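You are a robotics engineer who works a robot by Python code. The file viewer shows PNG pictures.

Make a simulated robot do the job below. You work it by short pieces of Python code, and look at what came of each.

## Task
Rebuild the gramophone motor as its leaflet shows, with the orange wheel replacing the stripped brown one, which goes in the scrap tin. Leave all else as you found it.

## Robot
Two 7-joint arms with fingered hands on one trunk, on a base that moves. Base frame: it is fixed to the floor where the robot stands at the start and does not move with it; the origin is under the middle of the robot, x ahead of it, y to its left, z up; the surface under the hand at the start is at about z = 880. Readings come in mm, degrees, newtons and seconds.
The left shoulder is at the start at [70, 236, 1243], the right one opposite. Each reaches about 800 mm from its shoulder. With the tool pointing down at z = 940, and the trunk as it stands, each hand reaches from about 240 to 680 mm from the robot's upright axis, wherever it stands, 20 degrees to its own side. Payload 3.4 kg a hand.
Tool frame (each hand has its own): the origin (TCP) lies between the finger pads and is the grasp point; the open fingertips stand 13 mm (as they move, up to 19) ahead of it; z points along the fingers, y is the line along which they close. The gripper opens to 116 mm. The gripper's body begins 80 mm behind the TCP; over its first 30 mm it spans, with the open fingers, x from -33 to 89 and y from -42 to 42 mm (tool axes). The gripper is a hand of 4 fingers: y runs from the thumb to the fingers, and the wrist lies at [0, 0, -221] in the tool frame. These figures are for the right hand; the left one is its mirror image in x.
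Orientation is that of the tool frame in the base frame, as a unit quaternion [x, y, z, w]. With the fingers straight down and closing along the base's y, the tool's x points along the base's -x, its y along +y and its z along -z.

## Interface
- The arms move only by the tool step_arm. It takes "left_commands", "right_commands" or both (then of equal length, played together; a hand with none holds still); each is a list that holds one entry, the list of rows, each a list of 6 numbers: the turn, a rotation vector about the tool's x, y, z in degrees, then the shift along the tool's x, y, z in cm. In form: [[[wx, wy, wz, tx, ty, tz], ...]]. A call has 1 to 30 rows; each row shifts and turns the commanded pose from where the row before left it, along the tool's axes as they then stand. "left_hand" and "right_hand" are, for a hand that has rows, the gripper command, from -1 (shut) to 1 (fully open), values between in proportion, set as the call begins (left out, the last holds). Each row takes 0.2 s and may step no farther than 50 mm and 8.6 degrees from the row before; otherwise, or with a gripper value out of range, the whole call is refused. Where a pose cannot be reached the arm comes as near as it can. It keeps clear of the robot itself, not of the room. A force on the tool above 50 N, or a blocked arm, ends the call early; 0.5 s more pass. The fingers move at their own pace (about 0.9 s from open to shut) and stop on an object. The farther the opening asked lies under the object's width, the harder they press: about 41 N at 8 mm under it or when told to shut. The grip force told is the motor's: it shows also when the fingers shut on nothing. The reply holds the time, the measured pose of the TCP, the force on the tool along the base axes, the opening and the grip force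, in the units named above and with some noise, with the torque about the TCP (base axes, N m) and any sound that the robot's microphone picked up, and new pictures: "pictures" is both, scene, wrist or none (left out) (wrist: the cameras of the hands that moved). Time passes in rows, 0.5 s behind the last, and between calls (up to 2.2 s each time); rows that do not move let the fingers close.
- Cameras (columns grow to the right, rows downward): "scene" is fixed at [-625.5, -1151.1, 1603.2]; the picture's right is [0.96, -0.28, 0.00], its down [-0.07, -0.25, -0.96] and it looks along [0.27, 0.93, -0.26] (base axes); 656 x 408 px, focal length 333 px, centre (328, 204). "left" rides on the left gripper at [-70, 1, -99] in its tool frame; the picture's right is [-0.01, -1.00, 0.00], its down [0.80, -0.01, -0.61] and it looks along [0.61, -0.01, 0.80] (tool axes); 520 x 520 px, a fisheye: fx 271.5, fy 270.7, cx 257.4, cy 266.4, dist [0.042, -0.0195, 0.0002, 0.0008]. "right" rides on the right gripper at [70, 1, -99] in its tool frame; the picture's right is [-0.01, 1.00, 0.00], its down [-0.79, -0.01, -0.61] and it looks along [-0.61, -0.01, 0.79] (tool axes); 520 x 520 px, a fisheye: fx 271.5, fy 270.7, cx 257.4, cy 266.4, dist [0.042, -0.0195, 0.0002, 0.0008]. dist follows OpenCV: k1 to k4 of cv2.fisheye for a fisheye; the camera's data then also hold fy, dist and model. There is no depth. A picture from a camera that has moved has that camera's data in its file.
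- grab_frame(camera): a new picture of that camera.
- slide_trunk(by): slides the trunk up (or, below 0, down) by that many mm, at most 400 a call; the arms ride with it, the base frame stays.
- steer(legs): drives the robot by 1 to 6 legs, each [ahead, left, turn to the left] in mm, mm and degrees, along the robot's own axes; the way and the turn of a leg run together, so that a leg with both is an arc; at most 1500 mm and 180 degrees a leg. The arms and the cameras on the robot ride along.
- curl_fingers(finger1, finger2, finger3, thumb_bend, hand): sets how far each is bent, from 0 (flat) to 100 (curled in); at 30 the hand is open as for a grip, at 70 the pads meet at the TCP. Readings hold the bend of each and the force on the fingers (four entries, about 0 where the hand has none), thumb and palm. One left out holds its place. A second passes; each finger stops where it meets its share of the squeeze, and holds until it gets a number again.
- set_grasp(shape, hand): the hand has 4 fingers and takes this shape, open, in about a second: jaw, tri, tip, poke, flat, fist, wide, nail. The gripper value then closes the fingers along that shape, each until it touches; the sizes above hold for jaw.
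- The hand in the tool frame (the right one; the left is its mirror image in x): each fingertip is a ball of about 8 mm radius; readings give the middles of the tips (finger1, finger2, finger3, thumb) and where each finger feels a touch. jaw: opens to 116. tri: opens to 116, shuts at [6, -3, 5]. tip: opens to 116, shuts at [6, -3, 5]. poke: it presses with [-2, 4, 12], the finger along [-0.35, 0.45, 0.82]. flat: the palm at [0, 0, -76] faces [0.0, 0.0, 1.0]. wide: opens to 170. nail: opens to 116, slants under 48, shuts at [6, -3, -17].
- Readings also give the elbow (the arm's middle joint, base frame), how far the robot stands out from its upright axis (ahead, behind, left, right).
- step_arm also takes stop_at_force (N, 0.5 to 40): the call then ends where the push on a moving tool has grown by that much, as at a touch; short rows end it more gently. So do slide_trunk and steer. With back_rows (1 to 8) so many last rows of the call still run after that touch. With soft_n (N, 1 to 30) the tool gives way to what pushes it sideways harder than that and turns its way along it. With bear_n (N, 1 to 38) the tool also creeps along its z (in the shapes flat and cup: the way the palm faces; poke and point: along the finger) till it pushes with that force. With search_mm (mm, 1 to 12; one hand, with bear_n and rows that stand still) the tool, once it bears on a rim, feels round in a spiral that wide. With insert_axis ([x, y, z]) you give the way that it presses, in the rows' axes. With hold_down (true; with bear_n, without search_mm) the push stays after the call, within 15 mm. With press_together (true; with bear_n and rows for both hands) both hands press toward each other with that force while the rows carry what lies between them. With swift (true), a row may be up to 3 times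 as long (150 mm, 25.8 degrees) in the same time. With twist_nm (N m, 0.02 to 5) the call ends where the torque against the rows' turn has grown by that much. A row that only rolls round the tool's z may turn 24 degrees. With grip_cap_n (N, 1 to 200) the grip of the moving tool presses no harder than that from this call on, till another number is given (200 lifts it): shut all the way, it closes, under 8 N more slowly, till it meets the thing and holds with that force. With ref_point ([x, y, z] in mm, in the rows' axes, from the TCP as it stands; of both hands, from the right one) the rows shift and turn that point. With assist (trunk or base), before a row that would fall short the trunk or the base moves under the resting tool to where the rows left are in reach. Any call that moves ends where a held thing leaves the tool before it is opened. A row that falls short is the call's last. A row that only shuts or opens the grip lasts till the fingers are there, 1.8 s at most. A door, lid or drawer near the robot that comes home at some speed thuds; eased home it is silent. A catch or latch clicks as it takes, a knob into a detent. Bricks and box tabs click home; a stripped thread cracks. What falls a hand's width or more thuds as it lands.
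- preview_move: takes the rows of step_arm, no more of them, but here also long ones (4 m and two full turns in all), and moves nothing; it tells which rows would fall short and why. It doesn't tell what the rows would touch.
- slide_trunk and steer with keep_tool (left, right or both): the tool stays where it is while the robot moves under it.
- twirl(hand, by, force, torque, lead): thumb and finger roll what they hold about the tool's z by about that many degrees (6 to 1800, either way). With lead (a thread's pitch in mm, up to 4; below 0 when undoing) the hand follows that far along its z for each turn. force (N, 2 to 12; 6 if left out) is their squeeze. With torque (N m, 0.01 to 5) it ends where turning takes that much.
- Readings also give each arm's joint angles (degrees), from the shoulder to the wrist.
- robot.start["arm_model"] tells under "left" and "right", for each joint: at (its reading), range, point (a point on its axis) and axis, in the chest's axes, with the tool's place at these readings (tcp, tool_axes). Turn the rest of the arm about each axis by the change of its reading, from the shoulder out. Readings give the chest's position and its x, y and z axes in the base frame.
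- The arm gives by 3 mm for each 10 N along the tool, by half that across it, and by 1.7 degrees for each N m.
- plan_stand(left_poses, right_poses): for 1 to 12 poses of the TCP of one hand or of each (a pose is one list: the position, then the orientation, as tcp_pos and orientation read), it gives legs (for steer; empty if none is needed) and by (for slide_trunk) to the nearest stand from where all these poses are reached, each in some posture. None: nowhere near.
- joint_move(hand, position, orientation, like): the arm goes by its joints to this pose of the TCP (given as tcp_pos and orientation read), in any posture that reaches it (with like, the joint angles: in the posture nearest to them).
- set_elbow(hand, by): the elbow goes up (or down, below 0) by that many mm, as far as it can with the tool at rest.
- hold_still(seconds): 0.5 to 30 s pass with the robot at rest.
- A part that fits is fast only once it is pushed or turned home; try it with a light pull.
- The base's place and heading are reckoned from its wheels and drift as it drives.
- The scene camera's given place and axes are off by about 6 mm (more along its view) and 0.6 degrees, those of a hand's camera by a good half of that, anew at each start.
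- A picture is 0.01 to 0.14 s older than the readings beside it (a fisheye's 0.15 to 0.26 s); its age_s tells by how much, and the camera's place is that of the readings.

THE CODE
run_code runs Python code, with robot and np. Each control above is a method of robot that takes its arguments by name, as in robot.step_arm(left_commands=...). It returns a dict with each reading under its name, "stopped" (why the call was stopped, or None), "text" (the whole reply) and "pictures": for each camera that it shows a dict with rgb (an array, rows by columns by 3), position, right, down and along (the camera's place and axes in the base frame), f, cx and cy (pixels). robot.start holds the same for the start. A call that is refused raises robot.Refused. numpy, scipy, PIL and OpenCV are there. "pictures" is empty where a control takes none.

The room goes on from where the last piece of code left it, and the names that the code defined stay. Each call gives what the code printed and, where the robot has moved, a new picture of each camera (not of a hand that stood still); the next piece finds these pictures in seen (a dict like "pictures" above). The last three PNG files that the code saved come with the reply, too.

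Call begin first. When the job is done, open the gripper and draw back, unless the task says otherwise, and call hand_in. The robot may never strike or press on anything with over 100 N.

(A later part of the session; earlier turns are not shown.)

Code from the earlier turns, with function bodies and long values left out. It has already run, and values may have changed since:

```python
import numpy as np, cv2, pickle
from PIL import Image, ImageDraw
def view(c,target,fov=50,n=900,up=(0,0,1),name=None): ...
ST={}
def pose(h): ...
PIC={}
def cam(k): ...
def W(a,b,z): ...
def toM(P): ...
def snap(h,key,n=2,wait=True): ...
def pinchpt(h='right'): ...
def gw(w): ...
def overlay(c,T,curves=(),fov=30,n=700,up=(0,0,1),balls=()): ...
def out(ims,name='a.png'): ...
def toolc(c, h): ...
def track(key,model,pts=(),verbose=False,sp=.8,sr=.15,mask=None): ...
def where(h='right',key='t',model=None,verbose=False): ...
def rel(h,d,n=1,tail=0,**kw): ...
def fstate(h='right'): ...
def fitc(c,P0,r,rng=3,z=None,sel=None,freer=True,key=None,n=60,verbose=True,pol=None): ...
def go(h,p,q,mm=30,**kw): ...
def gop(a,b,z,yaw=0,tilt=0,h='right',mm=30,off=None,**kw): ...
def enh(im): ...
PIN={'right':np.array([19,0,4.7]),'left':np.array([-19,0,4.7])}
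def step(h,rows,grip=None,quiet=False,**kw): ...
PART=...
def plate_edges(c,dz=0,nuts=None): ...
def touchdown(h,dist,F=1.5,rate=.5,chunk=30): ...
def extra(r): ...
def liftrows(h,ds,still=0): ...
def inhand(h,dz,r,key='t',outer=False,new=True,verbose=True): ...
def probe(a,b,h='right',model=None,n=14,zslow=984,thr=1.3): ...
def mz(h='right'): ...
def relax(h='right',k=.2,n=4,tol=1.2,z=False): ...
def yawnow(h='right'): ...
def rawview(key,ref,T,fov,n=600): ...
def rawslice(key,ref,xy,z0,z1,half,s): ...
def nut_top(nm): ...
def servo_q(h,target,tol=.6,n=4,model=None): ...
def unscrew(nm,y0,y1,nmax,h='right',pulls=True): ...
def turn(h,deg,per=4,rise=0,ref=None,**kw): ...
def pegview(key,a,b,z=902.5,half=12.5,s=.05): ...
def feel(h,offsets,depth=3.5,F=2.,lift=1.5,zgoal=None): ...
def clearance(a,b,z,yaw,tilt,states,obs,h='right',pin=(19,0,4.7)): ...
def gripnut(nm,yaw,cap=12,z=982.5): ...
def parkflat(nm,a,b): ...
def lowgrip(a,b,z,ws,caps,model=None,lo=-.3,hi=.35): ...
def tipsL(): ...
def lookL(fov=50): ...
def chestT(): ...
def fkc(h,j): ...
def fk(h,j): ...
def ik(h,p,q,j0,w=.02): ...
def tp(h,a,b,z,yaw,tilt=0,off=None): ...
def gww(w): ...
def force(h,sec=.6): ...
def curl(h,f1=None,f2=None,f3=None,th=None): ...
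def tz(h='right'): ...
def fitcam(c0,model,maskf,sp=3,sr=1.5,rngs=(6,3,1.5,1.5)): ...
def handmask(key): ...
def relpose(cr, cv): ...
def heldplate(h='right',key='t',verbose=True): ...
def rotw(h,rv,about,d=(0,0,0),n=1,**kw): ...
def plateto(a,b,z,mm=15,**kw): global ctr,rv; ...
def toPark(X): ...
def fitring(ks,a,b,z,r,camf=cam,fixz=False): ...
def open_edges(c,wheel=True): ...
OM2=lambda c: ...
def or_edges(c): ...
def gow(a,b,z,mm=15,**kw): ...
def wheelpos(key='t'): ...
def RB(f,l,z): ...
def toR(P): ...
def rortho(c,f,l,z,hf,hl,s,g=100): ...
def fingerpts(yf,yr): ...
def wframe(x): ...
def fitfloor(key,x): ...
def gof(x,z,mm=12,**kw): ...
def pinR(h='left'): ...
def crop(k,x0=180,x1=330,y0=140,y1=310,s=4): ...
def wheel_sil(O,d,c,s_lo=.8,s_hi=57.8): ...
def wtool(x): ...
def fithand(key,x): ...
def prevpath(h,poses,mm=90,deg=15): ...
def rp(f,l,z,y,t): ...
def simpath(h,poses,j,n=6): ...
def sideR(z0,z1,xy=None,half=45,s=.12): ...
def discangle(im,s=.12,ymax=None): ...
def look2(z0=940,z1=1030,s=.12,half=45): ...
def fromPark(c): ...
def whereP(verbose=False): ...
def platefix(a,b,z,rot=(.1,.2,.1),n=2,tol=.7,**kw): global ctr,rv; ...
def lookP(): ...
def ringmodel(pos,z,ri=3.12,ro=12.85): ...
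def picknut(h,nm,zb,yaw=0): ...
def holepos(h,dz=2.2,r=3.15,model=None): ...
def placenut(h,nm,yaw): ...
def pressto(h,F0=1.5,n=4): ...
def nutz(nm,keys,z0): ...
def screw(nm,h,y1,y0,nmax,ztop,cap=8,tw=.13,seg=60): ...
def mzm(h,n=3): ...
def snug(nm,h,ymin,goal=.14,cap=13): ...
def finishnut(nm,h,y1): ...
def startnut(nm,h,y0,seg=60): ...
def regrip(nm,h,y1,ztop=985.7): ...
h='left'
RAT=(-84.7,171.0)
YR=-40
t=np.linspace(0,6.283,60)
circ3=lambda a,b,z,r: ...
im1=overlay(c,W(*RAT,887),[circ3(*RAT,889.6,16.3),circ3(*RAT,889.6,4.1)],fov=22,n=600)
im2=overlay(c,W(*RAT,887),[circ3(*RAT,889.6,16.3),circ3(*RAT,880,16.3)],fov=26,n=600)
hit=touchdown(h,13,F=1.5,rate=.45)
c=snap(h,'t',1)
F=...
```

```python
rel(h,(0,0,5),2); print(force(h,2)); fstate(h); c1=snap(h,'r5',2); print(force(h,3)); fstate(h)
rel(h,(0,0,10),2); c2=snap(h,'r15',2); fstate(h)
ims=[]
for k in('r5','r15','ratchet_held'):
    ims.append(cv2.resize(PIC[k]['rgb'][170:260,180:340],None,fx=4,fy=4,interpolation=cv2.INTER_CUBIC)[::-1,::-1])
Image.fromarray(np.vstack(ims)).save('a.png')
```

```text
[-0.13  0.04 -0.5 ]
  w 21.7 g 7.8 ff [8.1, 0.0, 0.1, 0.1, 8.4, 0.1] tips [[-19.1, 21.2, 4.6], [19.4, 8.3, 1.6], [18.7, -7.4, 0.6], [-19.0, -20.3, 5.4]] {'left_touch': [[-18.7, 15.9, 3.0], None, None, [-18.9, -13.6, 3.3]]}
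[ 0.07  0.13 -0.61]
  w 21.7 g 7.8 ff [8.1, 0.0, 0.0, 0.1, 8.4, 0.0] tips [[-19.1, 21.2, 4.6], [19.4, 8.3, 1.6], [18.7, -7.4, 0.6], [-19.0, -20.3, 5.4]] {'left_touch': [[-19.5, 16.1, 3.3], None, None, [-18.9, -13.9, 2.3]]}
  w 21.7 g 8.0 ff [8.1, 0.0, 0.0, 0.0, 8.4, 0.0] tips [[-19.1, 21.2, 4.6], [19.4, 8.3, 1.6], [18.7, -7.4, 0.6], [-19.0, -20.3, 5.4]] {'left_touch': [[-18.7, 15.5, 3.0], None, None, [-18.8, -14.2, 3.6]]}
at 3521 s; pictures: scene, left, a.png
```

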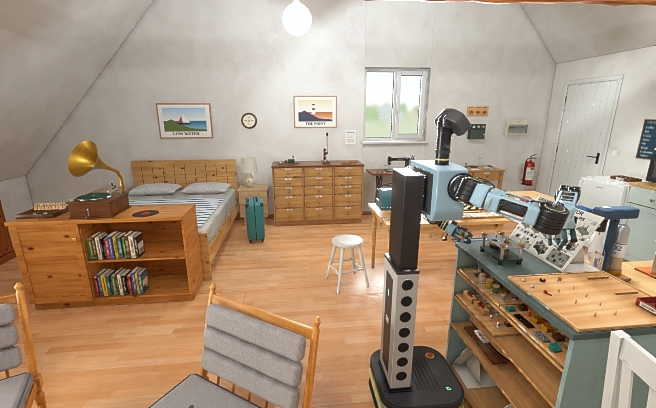

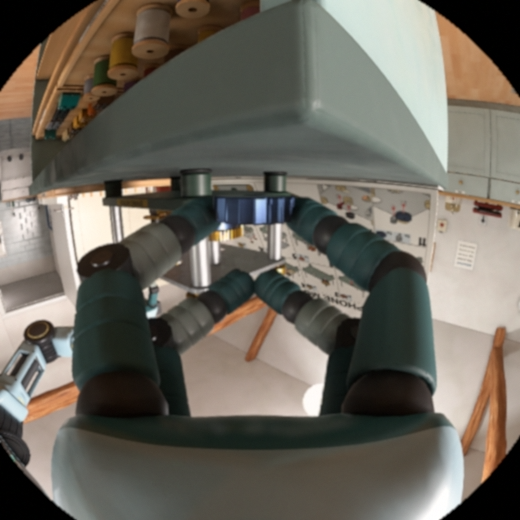

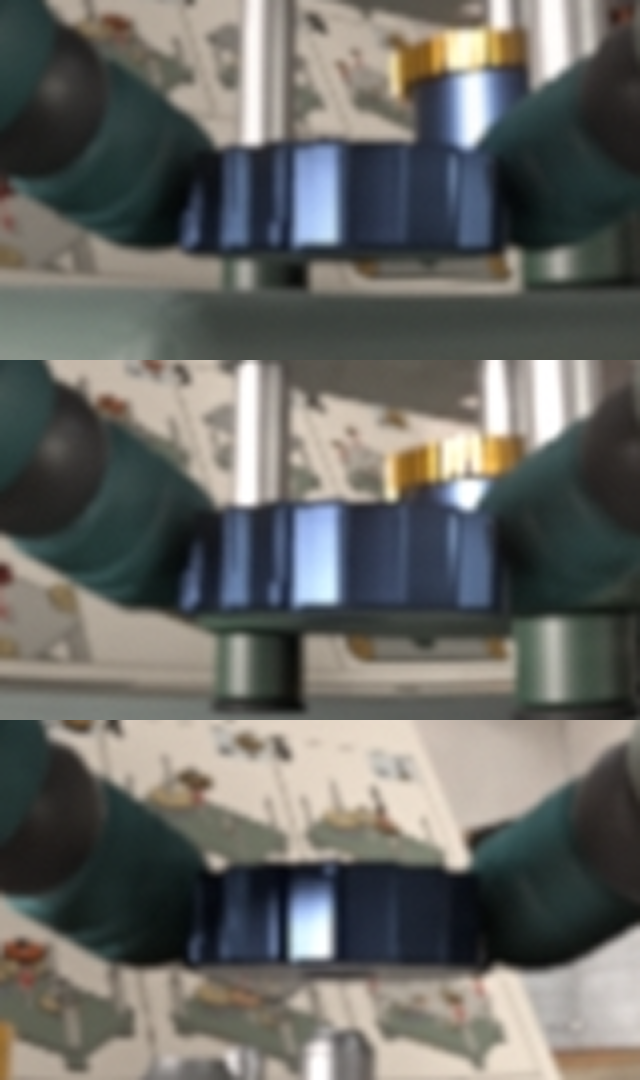

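```python
P=pinchpt(h); rel(h,(0,0,-9),2)
hit=touchdown(h,9,F=1.5,rate=.4); print(hit,pinchpt(h),force(h,.5))
step(h,[[0]*6]*2,grip=gw(44),quiet=True,grip_cap_n=6)
rel(h,(0,0,20),2); gop(*RAT,968,YR,70,h=h,mm=25)
est=[]
for i in range(3):
    rel(h,(0,0,1.0)); c=snap(h,'rs970',2); Ph,rh=fitc(c,W(RAT[0]-2,RAT[1]+2,889.6) if not est else W(*est[-1],889.6),4.1,rng=6,verbose=False); est.append(toM(Ph)[:2]); print(toM(Ph),rh,pinchpt(h))
out([overlay(c,W(*RAT,887),[circ3(*est[-1],889.6,16.3),circ3(*est[-1],889.6,4.1)],fov=26,n=600)])
```

```text
STOP: stopped in row 19 (left hand): the force on the tool changed by as much as was asked; the commanded pose now l
True [-83.94 171.02 887.69] [0.28 0.19 1.03]
[-85.08 173.19 889.6 ] 4.184093566676378 [-87.05 170.57 966.62]
[-83.73 171.87 889.6 ] 4.12896444048675 [-85.28 169.62 968.04]
[-85.45 172.33 889.6 ] 2.073246402873574 [-86.17 169.94 966.9 ]
at 3533 s; pictures: scene, left, a.png
```

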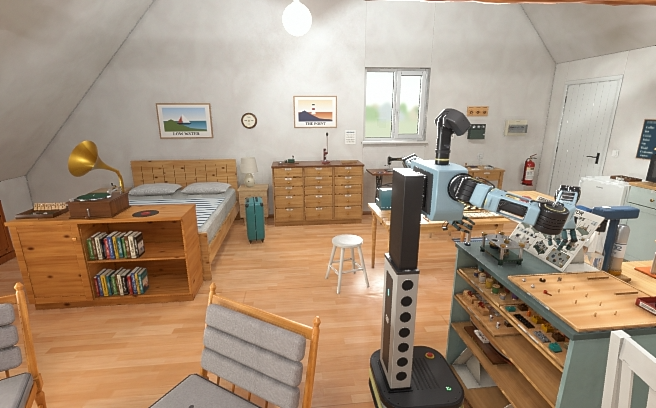

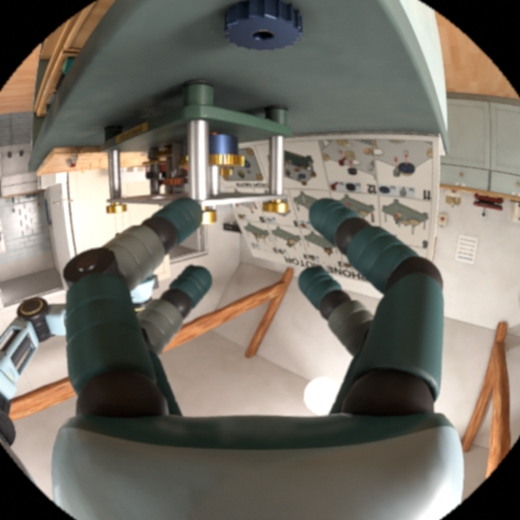

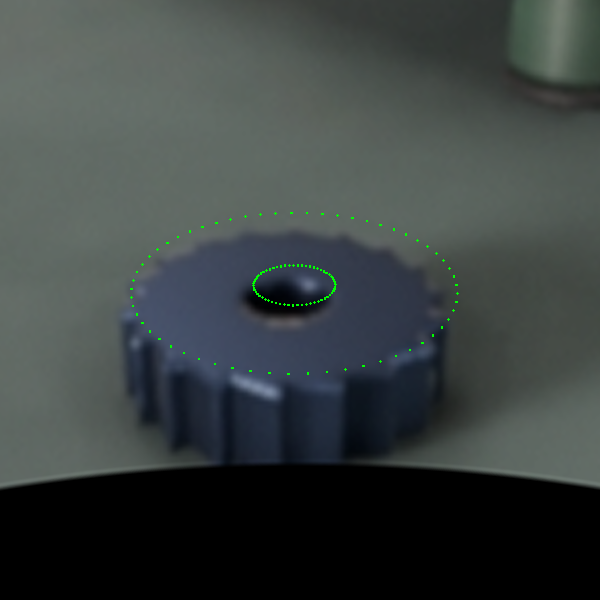

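```python
def ratdist(key):
    c=cam(key); p,q=toolc(c,'left'); Pp=p+q.apply(PIN['left'])
    return c,Pp
RAT=(-87.0,174.0)
gop(*RAT,912,YR,70,h=h,mm=20); c=snap(h,'rs915b',2); print(pinchpt(h))
c,Pp=ratdist('rs915b'); Pm=toM(Pp)
im0=overlay(c,W(Pm[0],Pm[1],885),[circ3(Pm[0],Pm[1],889.6,16.35),circ3(Pm[0],Pm[1],880,16.35)],fov=24,n=700)
out([im0])
```

```text
[-89.42 174.19 913.28]
at 3535 s; pictures: scene, left, a.png
```

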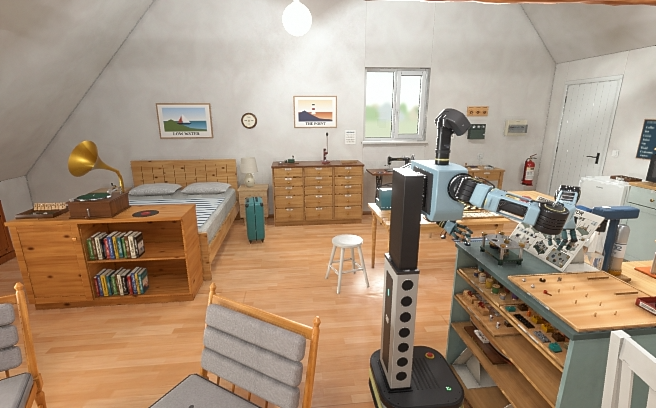

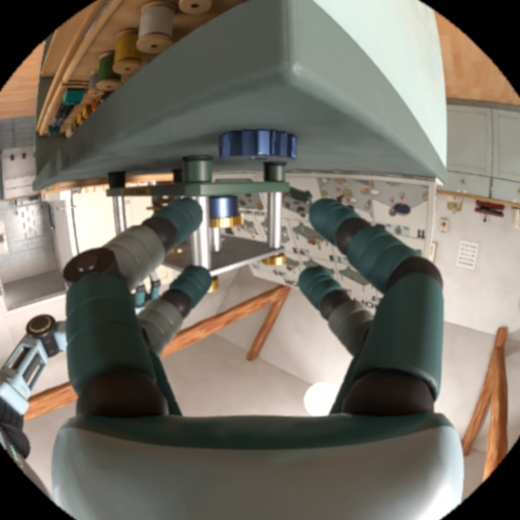

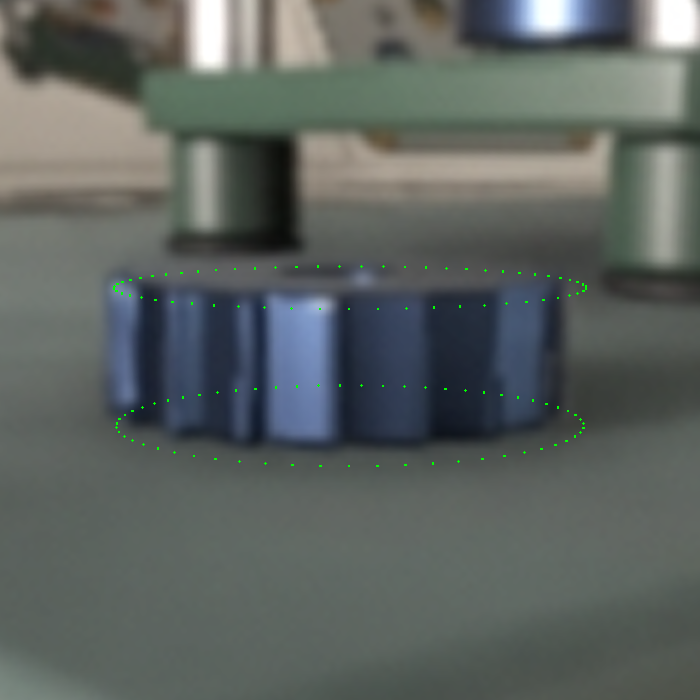

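```python
fw=np.array([np.cos(np.radians(YR)),np.sin(np.radians(YR)),0]); lf=np.array([-fw[1],fw[0],0])
rel(h,fw*1.0+lf*.8+[0,0,-18],3)
hit=touchdown(h,11,F=1.5,rate=.4); F=force(h,.5); print(hit,pinchpt(h),F)
if F[2]>1: rel(h,(0,0,.3))
step(h,[[0]*6]*2,grip=gw(30),quiet=True,grip_cap_n=6); print(ST['left_contact_force'])
step(h,[[0]*6]*2,grip=gw(18),quiet=True,grip_cap_n=6); fstate(h); print(force(h,.5))
step(h,[[0]*6]*2,grip=gw(14),quiet=True,grip_cap_n=12); fstate(h); print(force(h,.5))
rel(h,(0,0,5),2); print(force(h,2)); fstate(h); c1=snap(h,'r5b',2)
ims=[]
for k in('r5b','r5','ratchet_held'):
    ims.append(cv2.resize(PIC[k]['rgb'][170:260,180:340],None,fx=4,fy=4,interpolation=cv2.INTER_CUBIC)[::-1,::-1])
Image.fromarray(np.vstack(ims)).save('a.png')
```

```text
STOP: stopped in row 27 (left hand): the force on the tool changed by as much as was asked; the commanded pose now l
True [-87.09 175.62 886.79] [-0.25 -0.15  0.38]
[-0.7, 0.0, -0.3]
  w 23.9 g 3.7 ff [3.8, 0.0, 0.1, 0.1, 3.7, 0.1] tips [[-18.8, 20.7, 5.5], [18.5, 14.8, 2.8], [19.0, -16.2, 2.7], [-18.0, -20.6, 4.6]] {'left_touch': [[-18.3, 15.2, 5.8], None, None, [-17.8, -14.4, 6.4]]}
[-0.45  0.21  0.25]
  w 21.3 g 12.1 ff [11.2, 0.1, 0.1, 0.1, 11.0, 0.0] tips [[-19.1, 19.8, 4.0], [19.2, 7.0, 0.6], [19.0, -7.4, -0.5], [-18.4, -20.1, 3.3]] {'left_touch': [[-18.4, 14.8, 5.9], None, None, [-18.1, -13.9, 5.4]]}
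[ 0.14 -0.14  0.24]
[ 0.06  0.01 -0.55]
  w 21.1 g 12.3 ff [11.6, 0.0, 0.0, 0.0, 11.4, 0.0] tips [[-19.1, 19.8, 4.0], [19.2, 7.0, 0.6], [19.0, -7.4, -0.5], [-18.4, -20.1, 3.3]] {'left_touch': [[-17.5, 14.8, 6.4], None, None, [-18.0, -14.8, 5.6]]}
at 3550 s; pictures: scene, left, a.png
```

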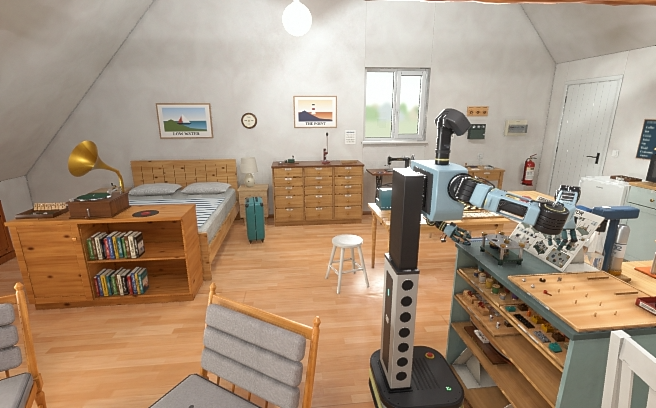

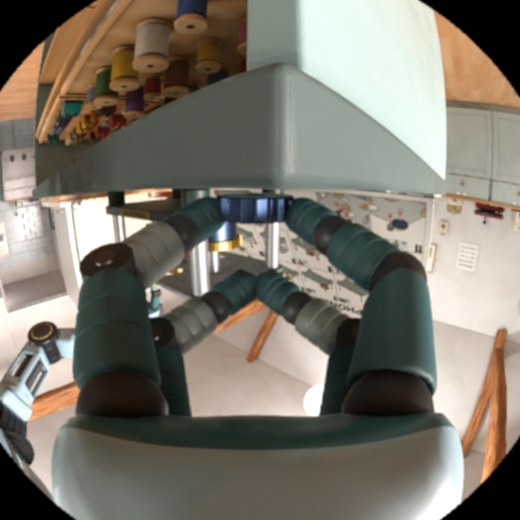

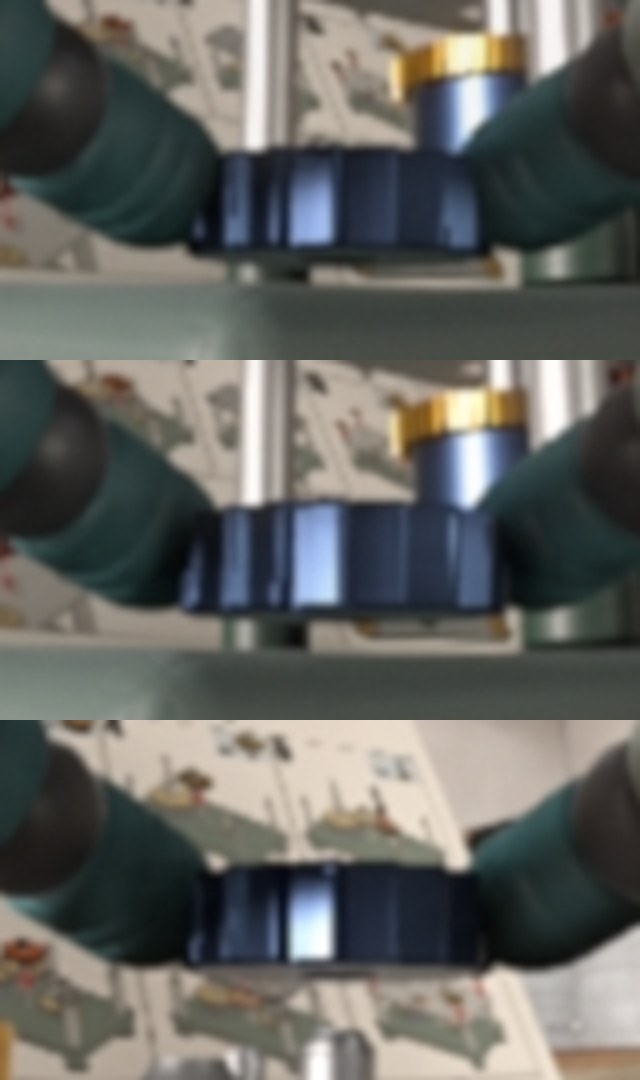

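```python
print(force(h,4),tz(h))
for d in (fw*6,-fw*12,fw*6,(0,0,8),(0,0,-8)): rel(h,d,1)
print(force(h,2),tz(h)); fstate(h); c1=snap(h,'r5c',2)
ims=[]
for k in('r5b','r5c'):
    ims.append(cv2.resize(PIC[k]['rgb'][170:260,180:340],None,fx=4,fy=4,interpolation=cv2.INTER_CUBIC)[::-1,::-1])
Image.fromarray(np.vstack(ims)).save('a.png')
print(prevpath('right',[tp('right',20,-150,1060,0,0),tp('right',10,-20,1060,60,0)]))
```

```text
[-0.02 -0.14 -0.42] [5.9, 6.0]
[-0.07  0.08 -0.56] [6.1, 6.0]
  w 21.1 g 11.8 ff [12.2, 0.1, 0.0, 0.0, 12.0, 0.0] tips [[-18.8, 19.8, 3.5], [19.2, 7.0, 0.6], [19.0, -7.4, -0.5], [-18.4, -20.1, 3.3]] {'left_touch': [[-18.0, 14.9, 6.1], None, None, [-17.9, -15.2, 6.0]]}
(7, 'every row is in reach')
at 3560 s; pictures: scene, a.png
```

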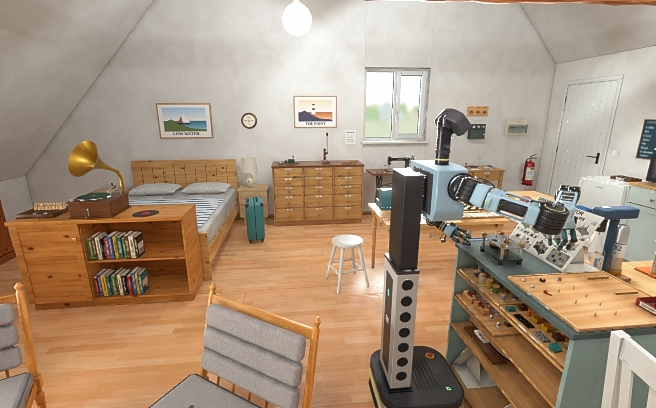

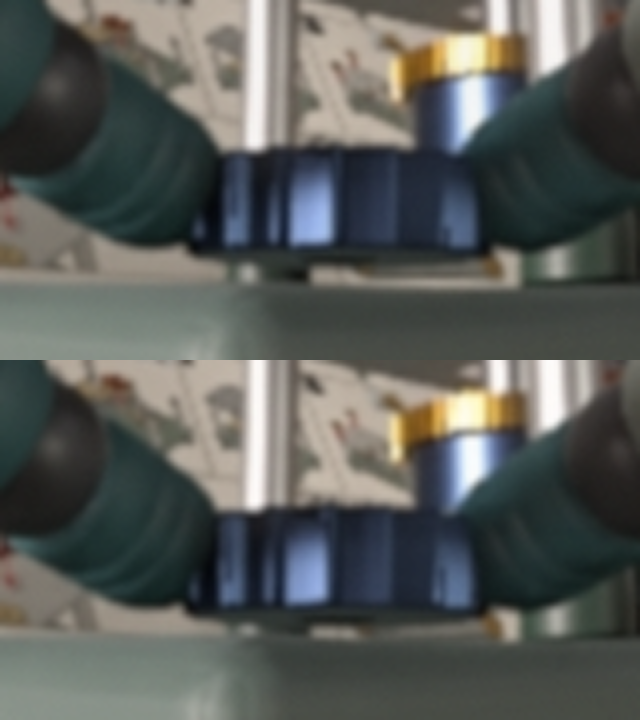

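```python
ARB=np.array([-4.05,47.6])
def rok():
    ff=ST['left_finger forces']; t_=tz('left'); print('  ',pinchpt('left'),ff[0],ff[4],t_); return min(ff[0],ff[4])>6
gop(-84,171,955,YR,70,h=h,mm=10)
if rok(): gop(-60,140,1004,-38,70,h=h,mm=10)
if rok(): gop(*(ARB-3.5*fw[:2]),1002,-38,70,h=h,mm=10)
rok(); print(ST['left_joint angles'])
c=snap(h,'rat_over',2)
```

```text
[-83.78 169.6  957.03] 12.1 11.9 [6.1, 6.5]
   [ -60.07  142.15 1003.49] 11.5 11.5 [5.8, 6.9]
   [  -2.82   48.2  1001.07] 11.6 11.8 [5.0, 6.7]
[11.8, 67.1, -56.6, 132.7, -25.4, -23.6, -15.4]
at 3567 s; pictures: scene, left
```

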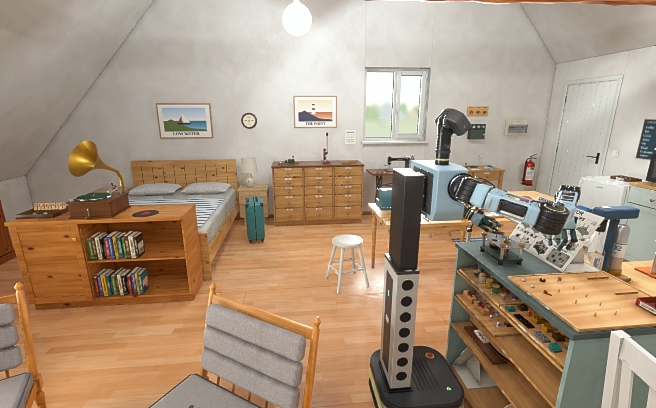

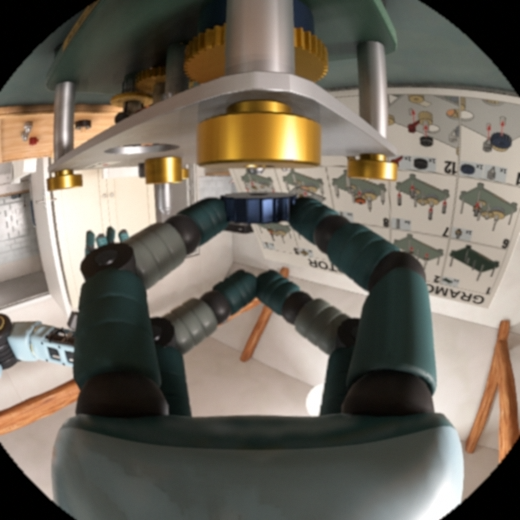

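```python
pr=[tp('right',0,-170,1070,20,0),tp('right',-72,-42,1062,50,0)]
print(prevpath('right',pr))
step('right',[[0]*6],grip=gw(70),quiet=True)
go('right',*pr[0],30); go('right',*pr[1],20)
P,q=where('right',key='obs',verbose=True); print(P,pinchpt('right'))
c=PIC['obs']['loc']; zt=pinchpt('left')[2]+2
out([overlay(c,W(*ARB,990),[circ3(*ARB,zt,4.1),circ3(*ARB,zt,16.25),circ3(*ARB,973,4.),circ3(*ARB,983,4.)],fov=22,n=800)])
```

```text
(4, 'every row is in reach')
track obs [-0.07 -0.07  0.06 -0.29 -1.04  1.19] n 158 inl 145 med 0.21
[ -73.28  -38.94 1061.89] [ -73.3   -37.78 1060.69]
at 3574 s; pictures: scene, right, a.png
```

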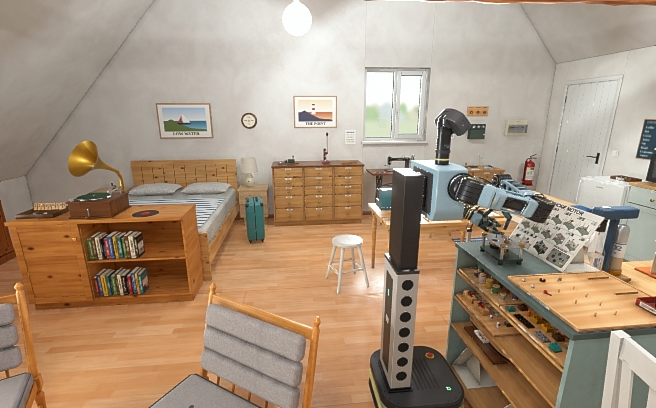

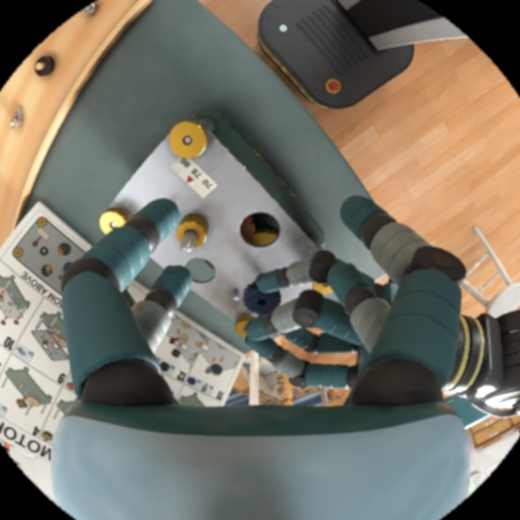

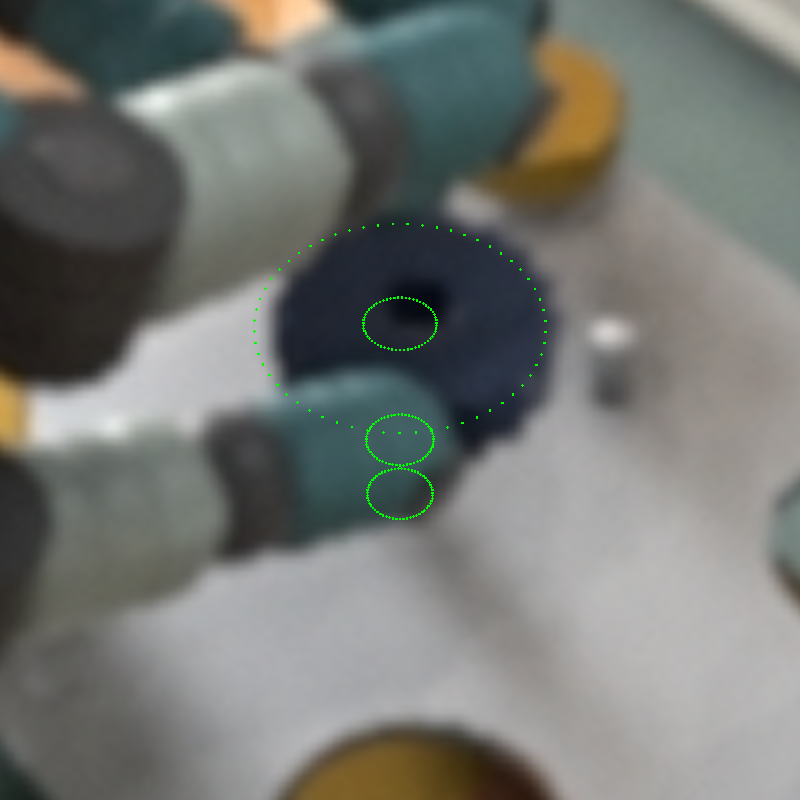

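```python
rel('left',-fw*1.8+[0,0,4],1)
c=snap('left','rat_over',3); Pm=pinchpt('left'); print(Pm)
v=view(c,W(*ARB,995),26,900); im=Image.fromarray(v['rgb']); D=ImageDraw.Draw(im)
for x in range(0,900,50): D.line([x,440,x,460],fill=(255,0,0)); D.text((x,462),str(x),fill=(255,0,0))
im.save('a.png'); print(v['f'],np.linalg.norm(W(*ARB,995)-c['position']))
```

```text
[  -7.03   49.58 1006.43]
1949.16414342787 118.2990573525004
at 3576 s; pictures: scene, left, a.png
```

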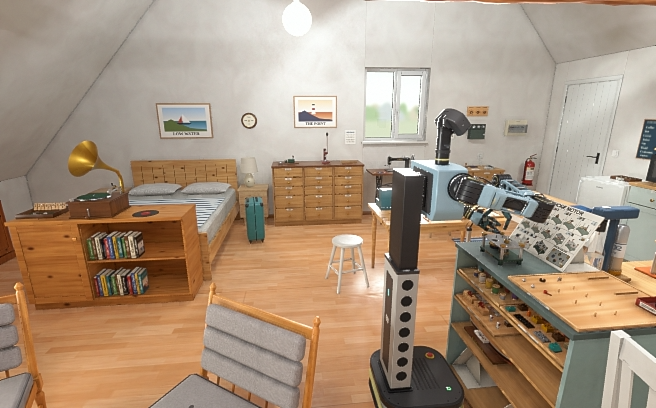

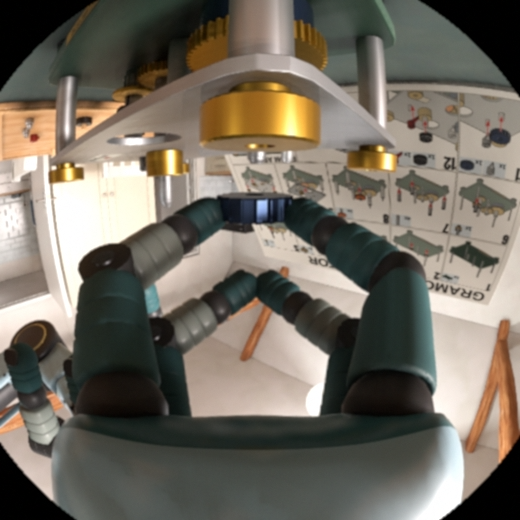

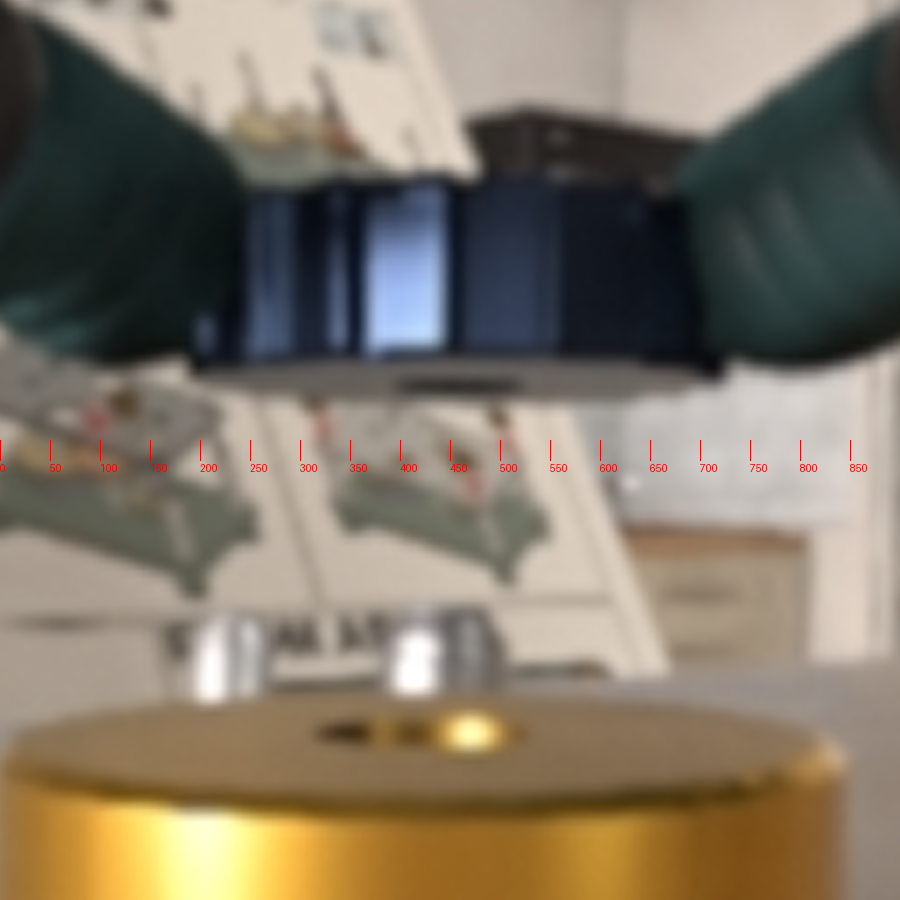

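```python
fw=np.array([np.cos(np.radians(-38)),np.sin(np.radians(-38)),0]); lf=np.array([-fw[1],fw[0],0])
rel('left',lf*.85+[0,0,-10.5],2,tail=1)
def obsrat(zt):
    snap('right','obs',4); c=track('obs',plate_edges); 
    return c,overlay(c,W(*ARB,zt),[circ3(*ARB,zt,4.1),circ3(*ARB,zt,16.25)],fov=14,n=700)
c,im=obsrat(998.3); cl=snap('left','rat_over2',2); print(pinchpt('left'))
out([np.clip(im.astype(float)*1.8,0,255).astype(np.uint8),overlay(cl,W(*ARB,990),[circ3(*ARB,988.7,4.1),circ3(*ARB,988.7,16.25),circ3(*PART['NL'],985.6,12.85)],fov=30,n=700)])
```

```text
[ -7.47  48.37 995.89]
at 3578 s; pictures: scene, left, a.png
```

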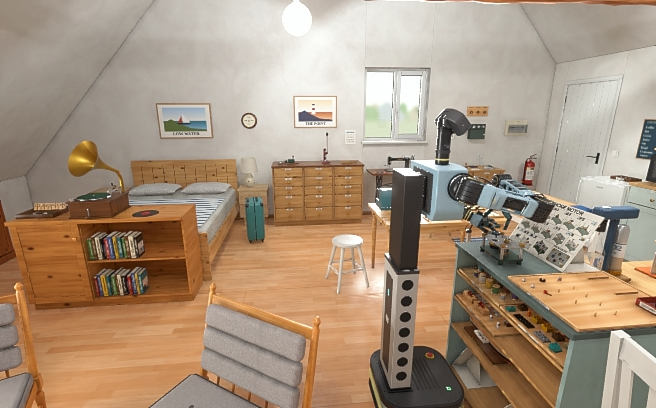

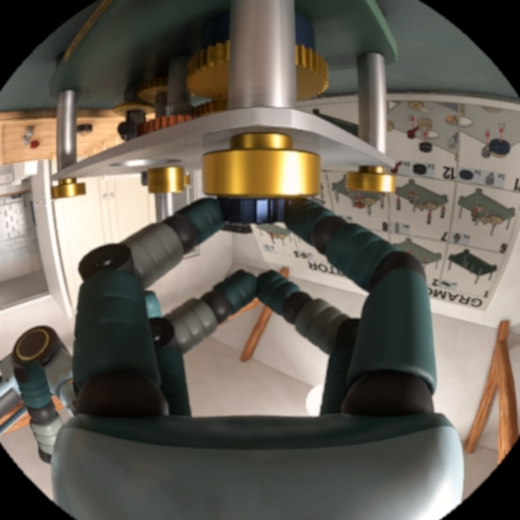

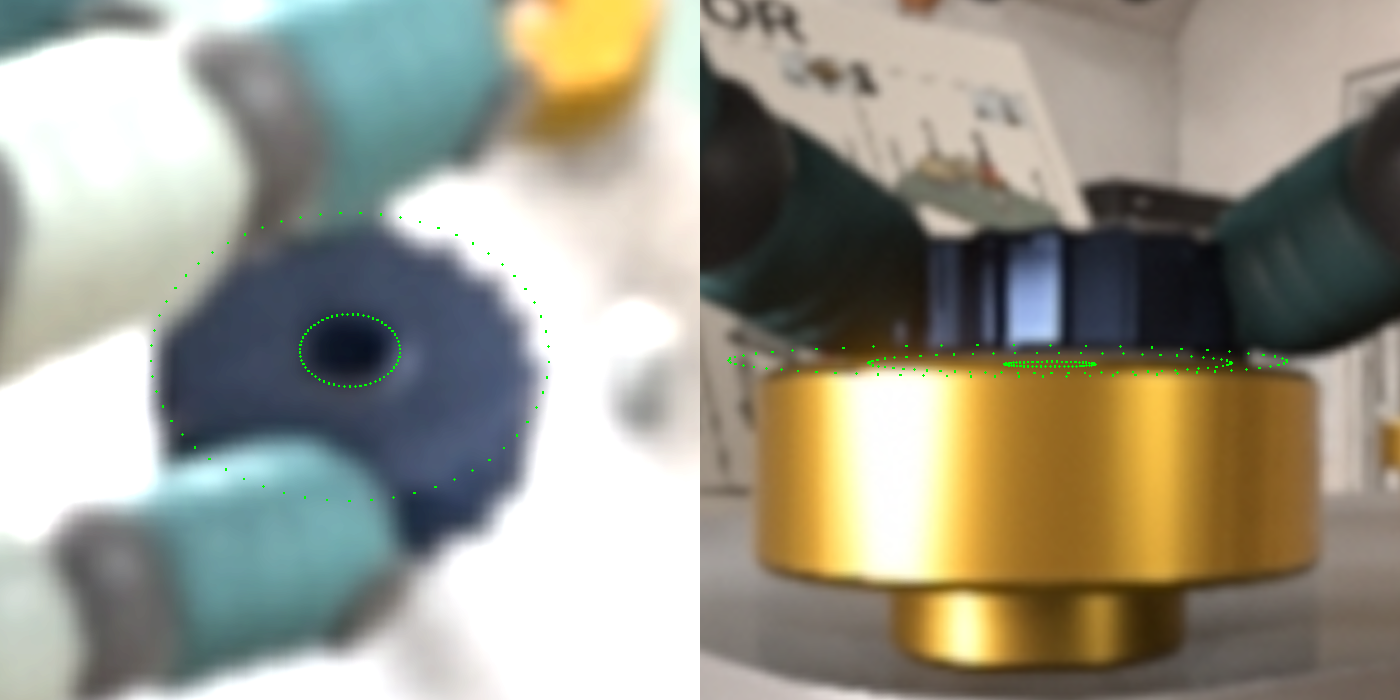

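```python
F0=force('left',.5)
hit=touchdown('left',16,F=2.0,rate=.45); print(hit,pinchpt('left'),force('left',.5),F0); fstate('left')
zt=pinchpt('left')[2]+2; c,im=obsrat(zt); out([np.clip(im.astype(float)*1.8,0,255).astype(np.uint8)])
```

```text
STOP: stopped in row 30 (left hand): the force on the tool changed by as much as was asked; the commanded pose now l
True [ -7.41  50.08 983.37] [ 0.14  1.32 -0.52] [-0.03  0.1  -0.92]
  w 20.7 g 12.0 ff [11.2, 0.0, 0.1, 0.0, 12.3, 0.1] tips [[-18.9, 20.2, 4.5], [19.2, 7.0, 0.6], [19.0, -7.4, -0.5], [-17.5, -19.5, 5.3]] {'left_touch': [[-18.4, 13.4, 5.6], None, None, [-18.1, -15.6, 6.7]]}
at 3586 s; pictures: scene, left, a.png
```

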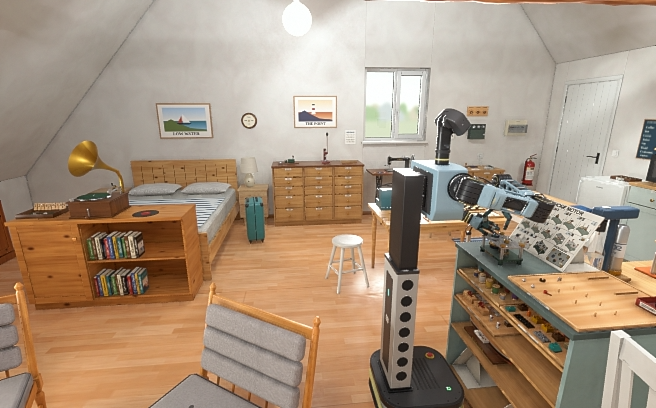

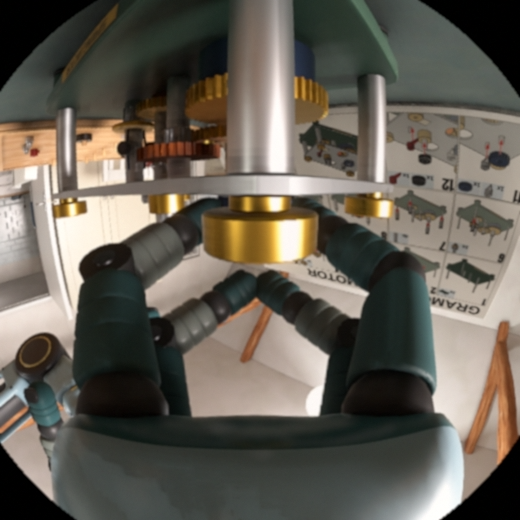

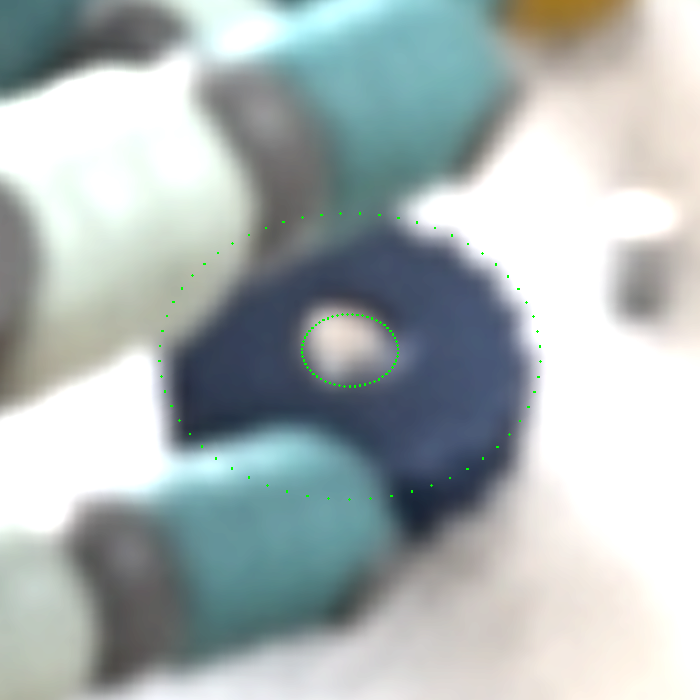

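```python
rel('left',(0,.3,0))
for i in range(14):
    r=rel('left',(0,0,-.6)); snd=[l for l in r['text'].split('\n') if 'sound' in l.lower() or 'heard' in l.lower()]
    F=force('left',.5); ff=ST['left_finger forces']; print(i,pinchpt('left'),F,ff[0],ff[4],ST['left_touch'] if 'left_touch' in ST else '',snd)
    if F[2]>11 or r['stopped']: break
```

```text
0 [ -5.95  49.15 982.12] [-0.24  0.6  -0.04] 11.3 11.9 [[-18.2, 15.0, 6.2], None, None, [-17.5, -15.3, 5.7]] []
1 [ -5.96  49.26 982.12] [-0.51  0.69 -0.58] 11.3 11.6 [[-17.6, 13.8, 6.3], None, None, [-18.4, -15.1, 5.5]] []
2 [ -5.99  50.46 982.54] [ 0.19  0.24 -0.74] 11.2 11.4 [[-17.6, 13.7, 6.0], None, None, [-18.2, -15.3, 6.5]] []
3 [ -6.55  49.49 981.64] [-2.35  1.36  0.44] 12.4 12.0 [[-18.4, 15.1, 6.0], None, None, [-17.7, -14.8, 6.7]] []
4 [ -6.53  49.65 981.33] [-2.4   0.79  0.32] 12.7 11.6 [[-17.8, 15.1, 5.6], None, None, [-17.3, -15.2, 6.6]] []
5 [ -9.06  52.65 978.88] [-6.41  4.29  1.8 ] 11.5 11.4 [[-19.3, 14.1, 6.8], None, None, [-16.6, -12.8, 5.7]] []
6 [-10.    53.14 979.19] [-9.12  6.06  1.93] 11.2 11.6 [[-16.3, 14.8, 10.7], None, None, [-16.9, -14.1, 10.3]] []
  STOP: stopped in row 1 (left hand): the force on the tool passed its limit at 64 N (the readings are from after the 
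7 [-11.57  55.11 978.85] [-7.81  5.75  2.23] 4.7 5.0 [[-14.6, 12.7, 10.6], None, None, [-13.5, -14.0, 12.7]] []
at 3595 s; hardest force stop 64 N; pictures: scene, left
```

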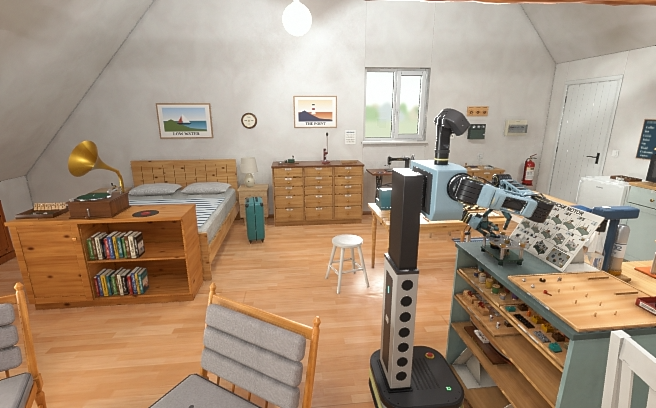

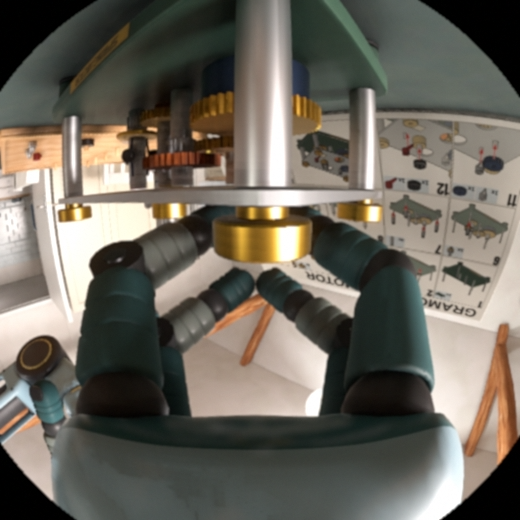

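```python
print(r['text'][-900:])
q=pose('left')[1]; d=q.inv().apply([0,0,.1])
step('left',[[0,0,0]+[float(x) for x in d]]+[[0]*6]*2,grip=gw(46),quiet=True,grip_cap_n=6); print(force('left',.5),pinchpt('left')); fstate('left')
rel('left',(0,0,22),3); print(force('left',.5),pinchpt('left'))
c,im=obsrat(982.5); cl=snap('left','rat_on1',2)
out([np.clip(im.astype(float)*1.6,0,255).astype(np.uint8),overlay(cl,W(*ARB,985),[],fov=40,n=700)])
```

```text
ent: [-0.03, 0.02, -0.07]
right_grip_width: 70.4
right_grip_force: 0.0
right_shape: tip
right_bend: [46.0, 46.0, 46.0, 45.0]
right_finger forces: [0.1, 0.0, 0.0, 0.1, 0.0, 0.0]
right_fingertips: [[18.8, 43.8, 4.9], [-19.5, 41.2, 5.7], [-19.4, -42.7, 5.4], [18.1, -43.0, 5.0]]
right_joint angles: [74.3, 13.7, -78.4, 104.9, -103.2, 101.0, 129.5]
right_elbow: [494.7, -168.6, 1235.1]
left joints allow a turn about the tool's z of: [200.0, -310.0]
trunk travel left (down, up): [-811.0, 129.0]
robot x, y, heading: [210.7, 155.4, -10.2]
stands out: [446.0, 263.0, 549.0, 325.0]
chest position: [214.3, 160.2, 1304.9]
chest axes: [[0.985, -0.1724, -0.0001], [0.1724, 0.985, -0.0022], [0.0005, 0.0021, 1.0]]
stops so far: 2, the hardest at 64 N
stopped in row 1 (left hand): the force on the tool passed its limit at 64 N (the readings are from after the stop); the commanded pose is now the measured one
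[ 0.11 -0.31  0.27] [ -8.24  54.45 980.1 ]
  w 46.1 g 0.1 ff [0.0, 0.0, 0.1, 0.0, 0.1, 0.1] tips [[-20.1, 30.2, 4.9], [18.6, 31.9, 4.0], [18.9, -30.4, 5.5], [-19.3, -30.9, 4.1]] {}
[0.06 0.49 0.16] [ -8.72  53.14 999.28]
at 3600 s; pictures: scene, left, a.png
```

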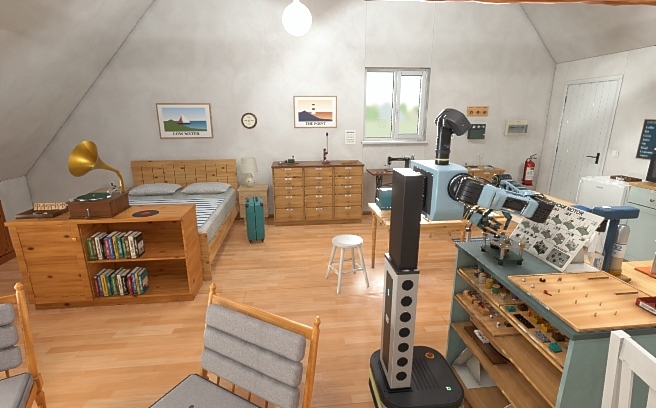

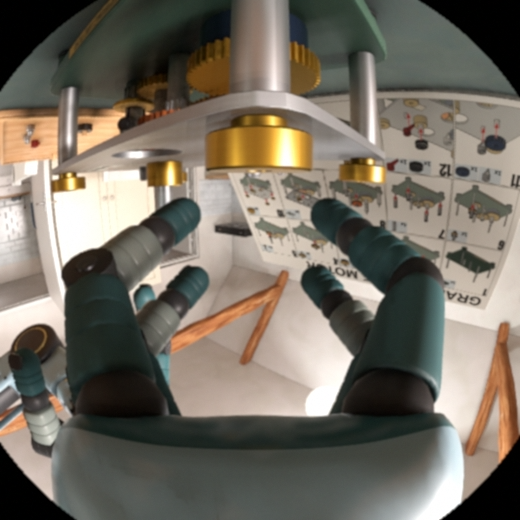

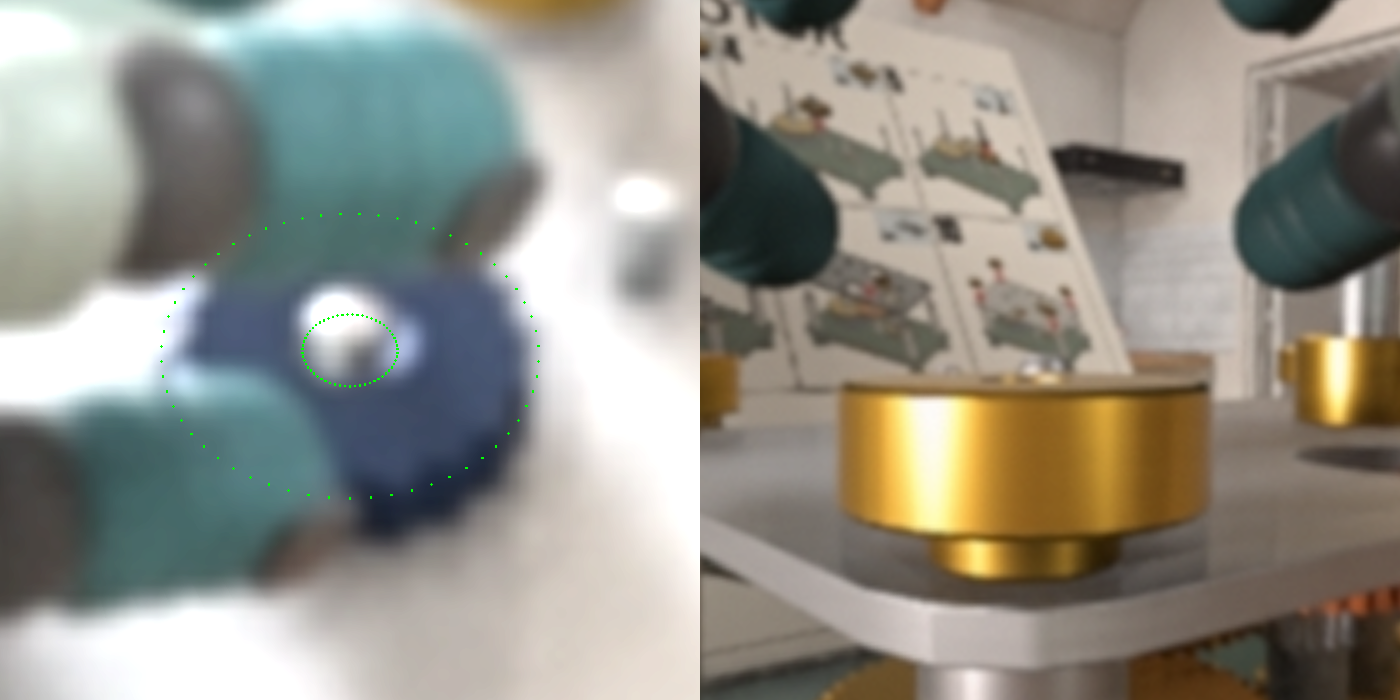

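```python
go('right',*tp('right',-20,-170,1070,20,0),30)
rel('left',(0,0,4),1); rel('left',-lf*24,2); rel('left',(0,0,-5),1)
cl=snap('left','rat_side',3); print(pinchpt('left'),force('left',.5))
out([overlay(cl,W(*ARB,980),[],fov=26,n=900)])
```

```text
[ -24.24   35.05 1000.83] [-0.   -0.18 -0.07]
at 3606 s; pictures: scene, right, left, a.png
```

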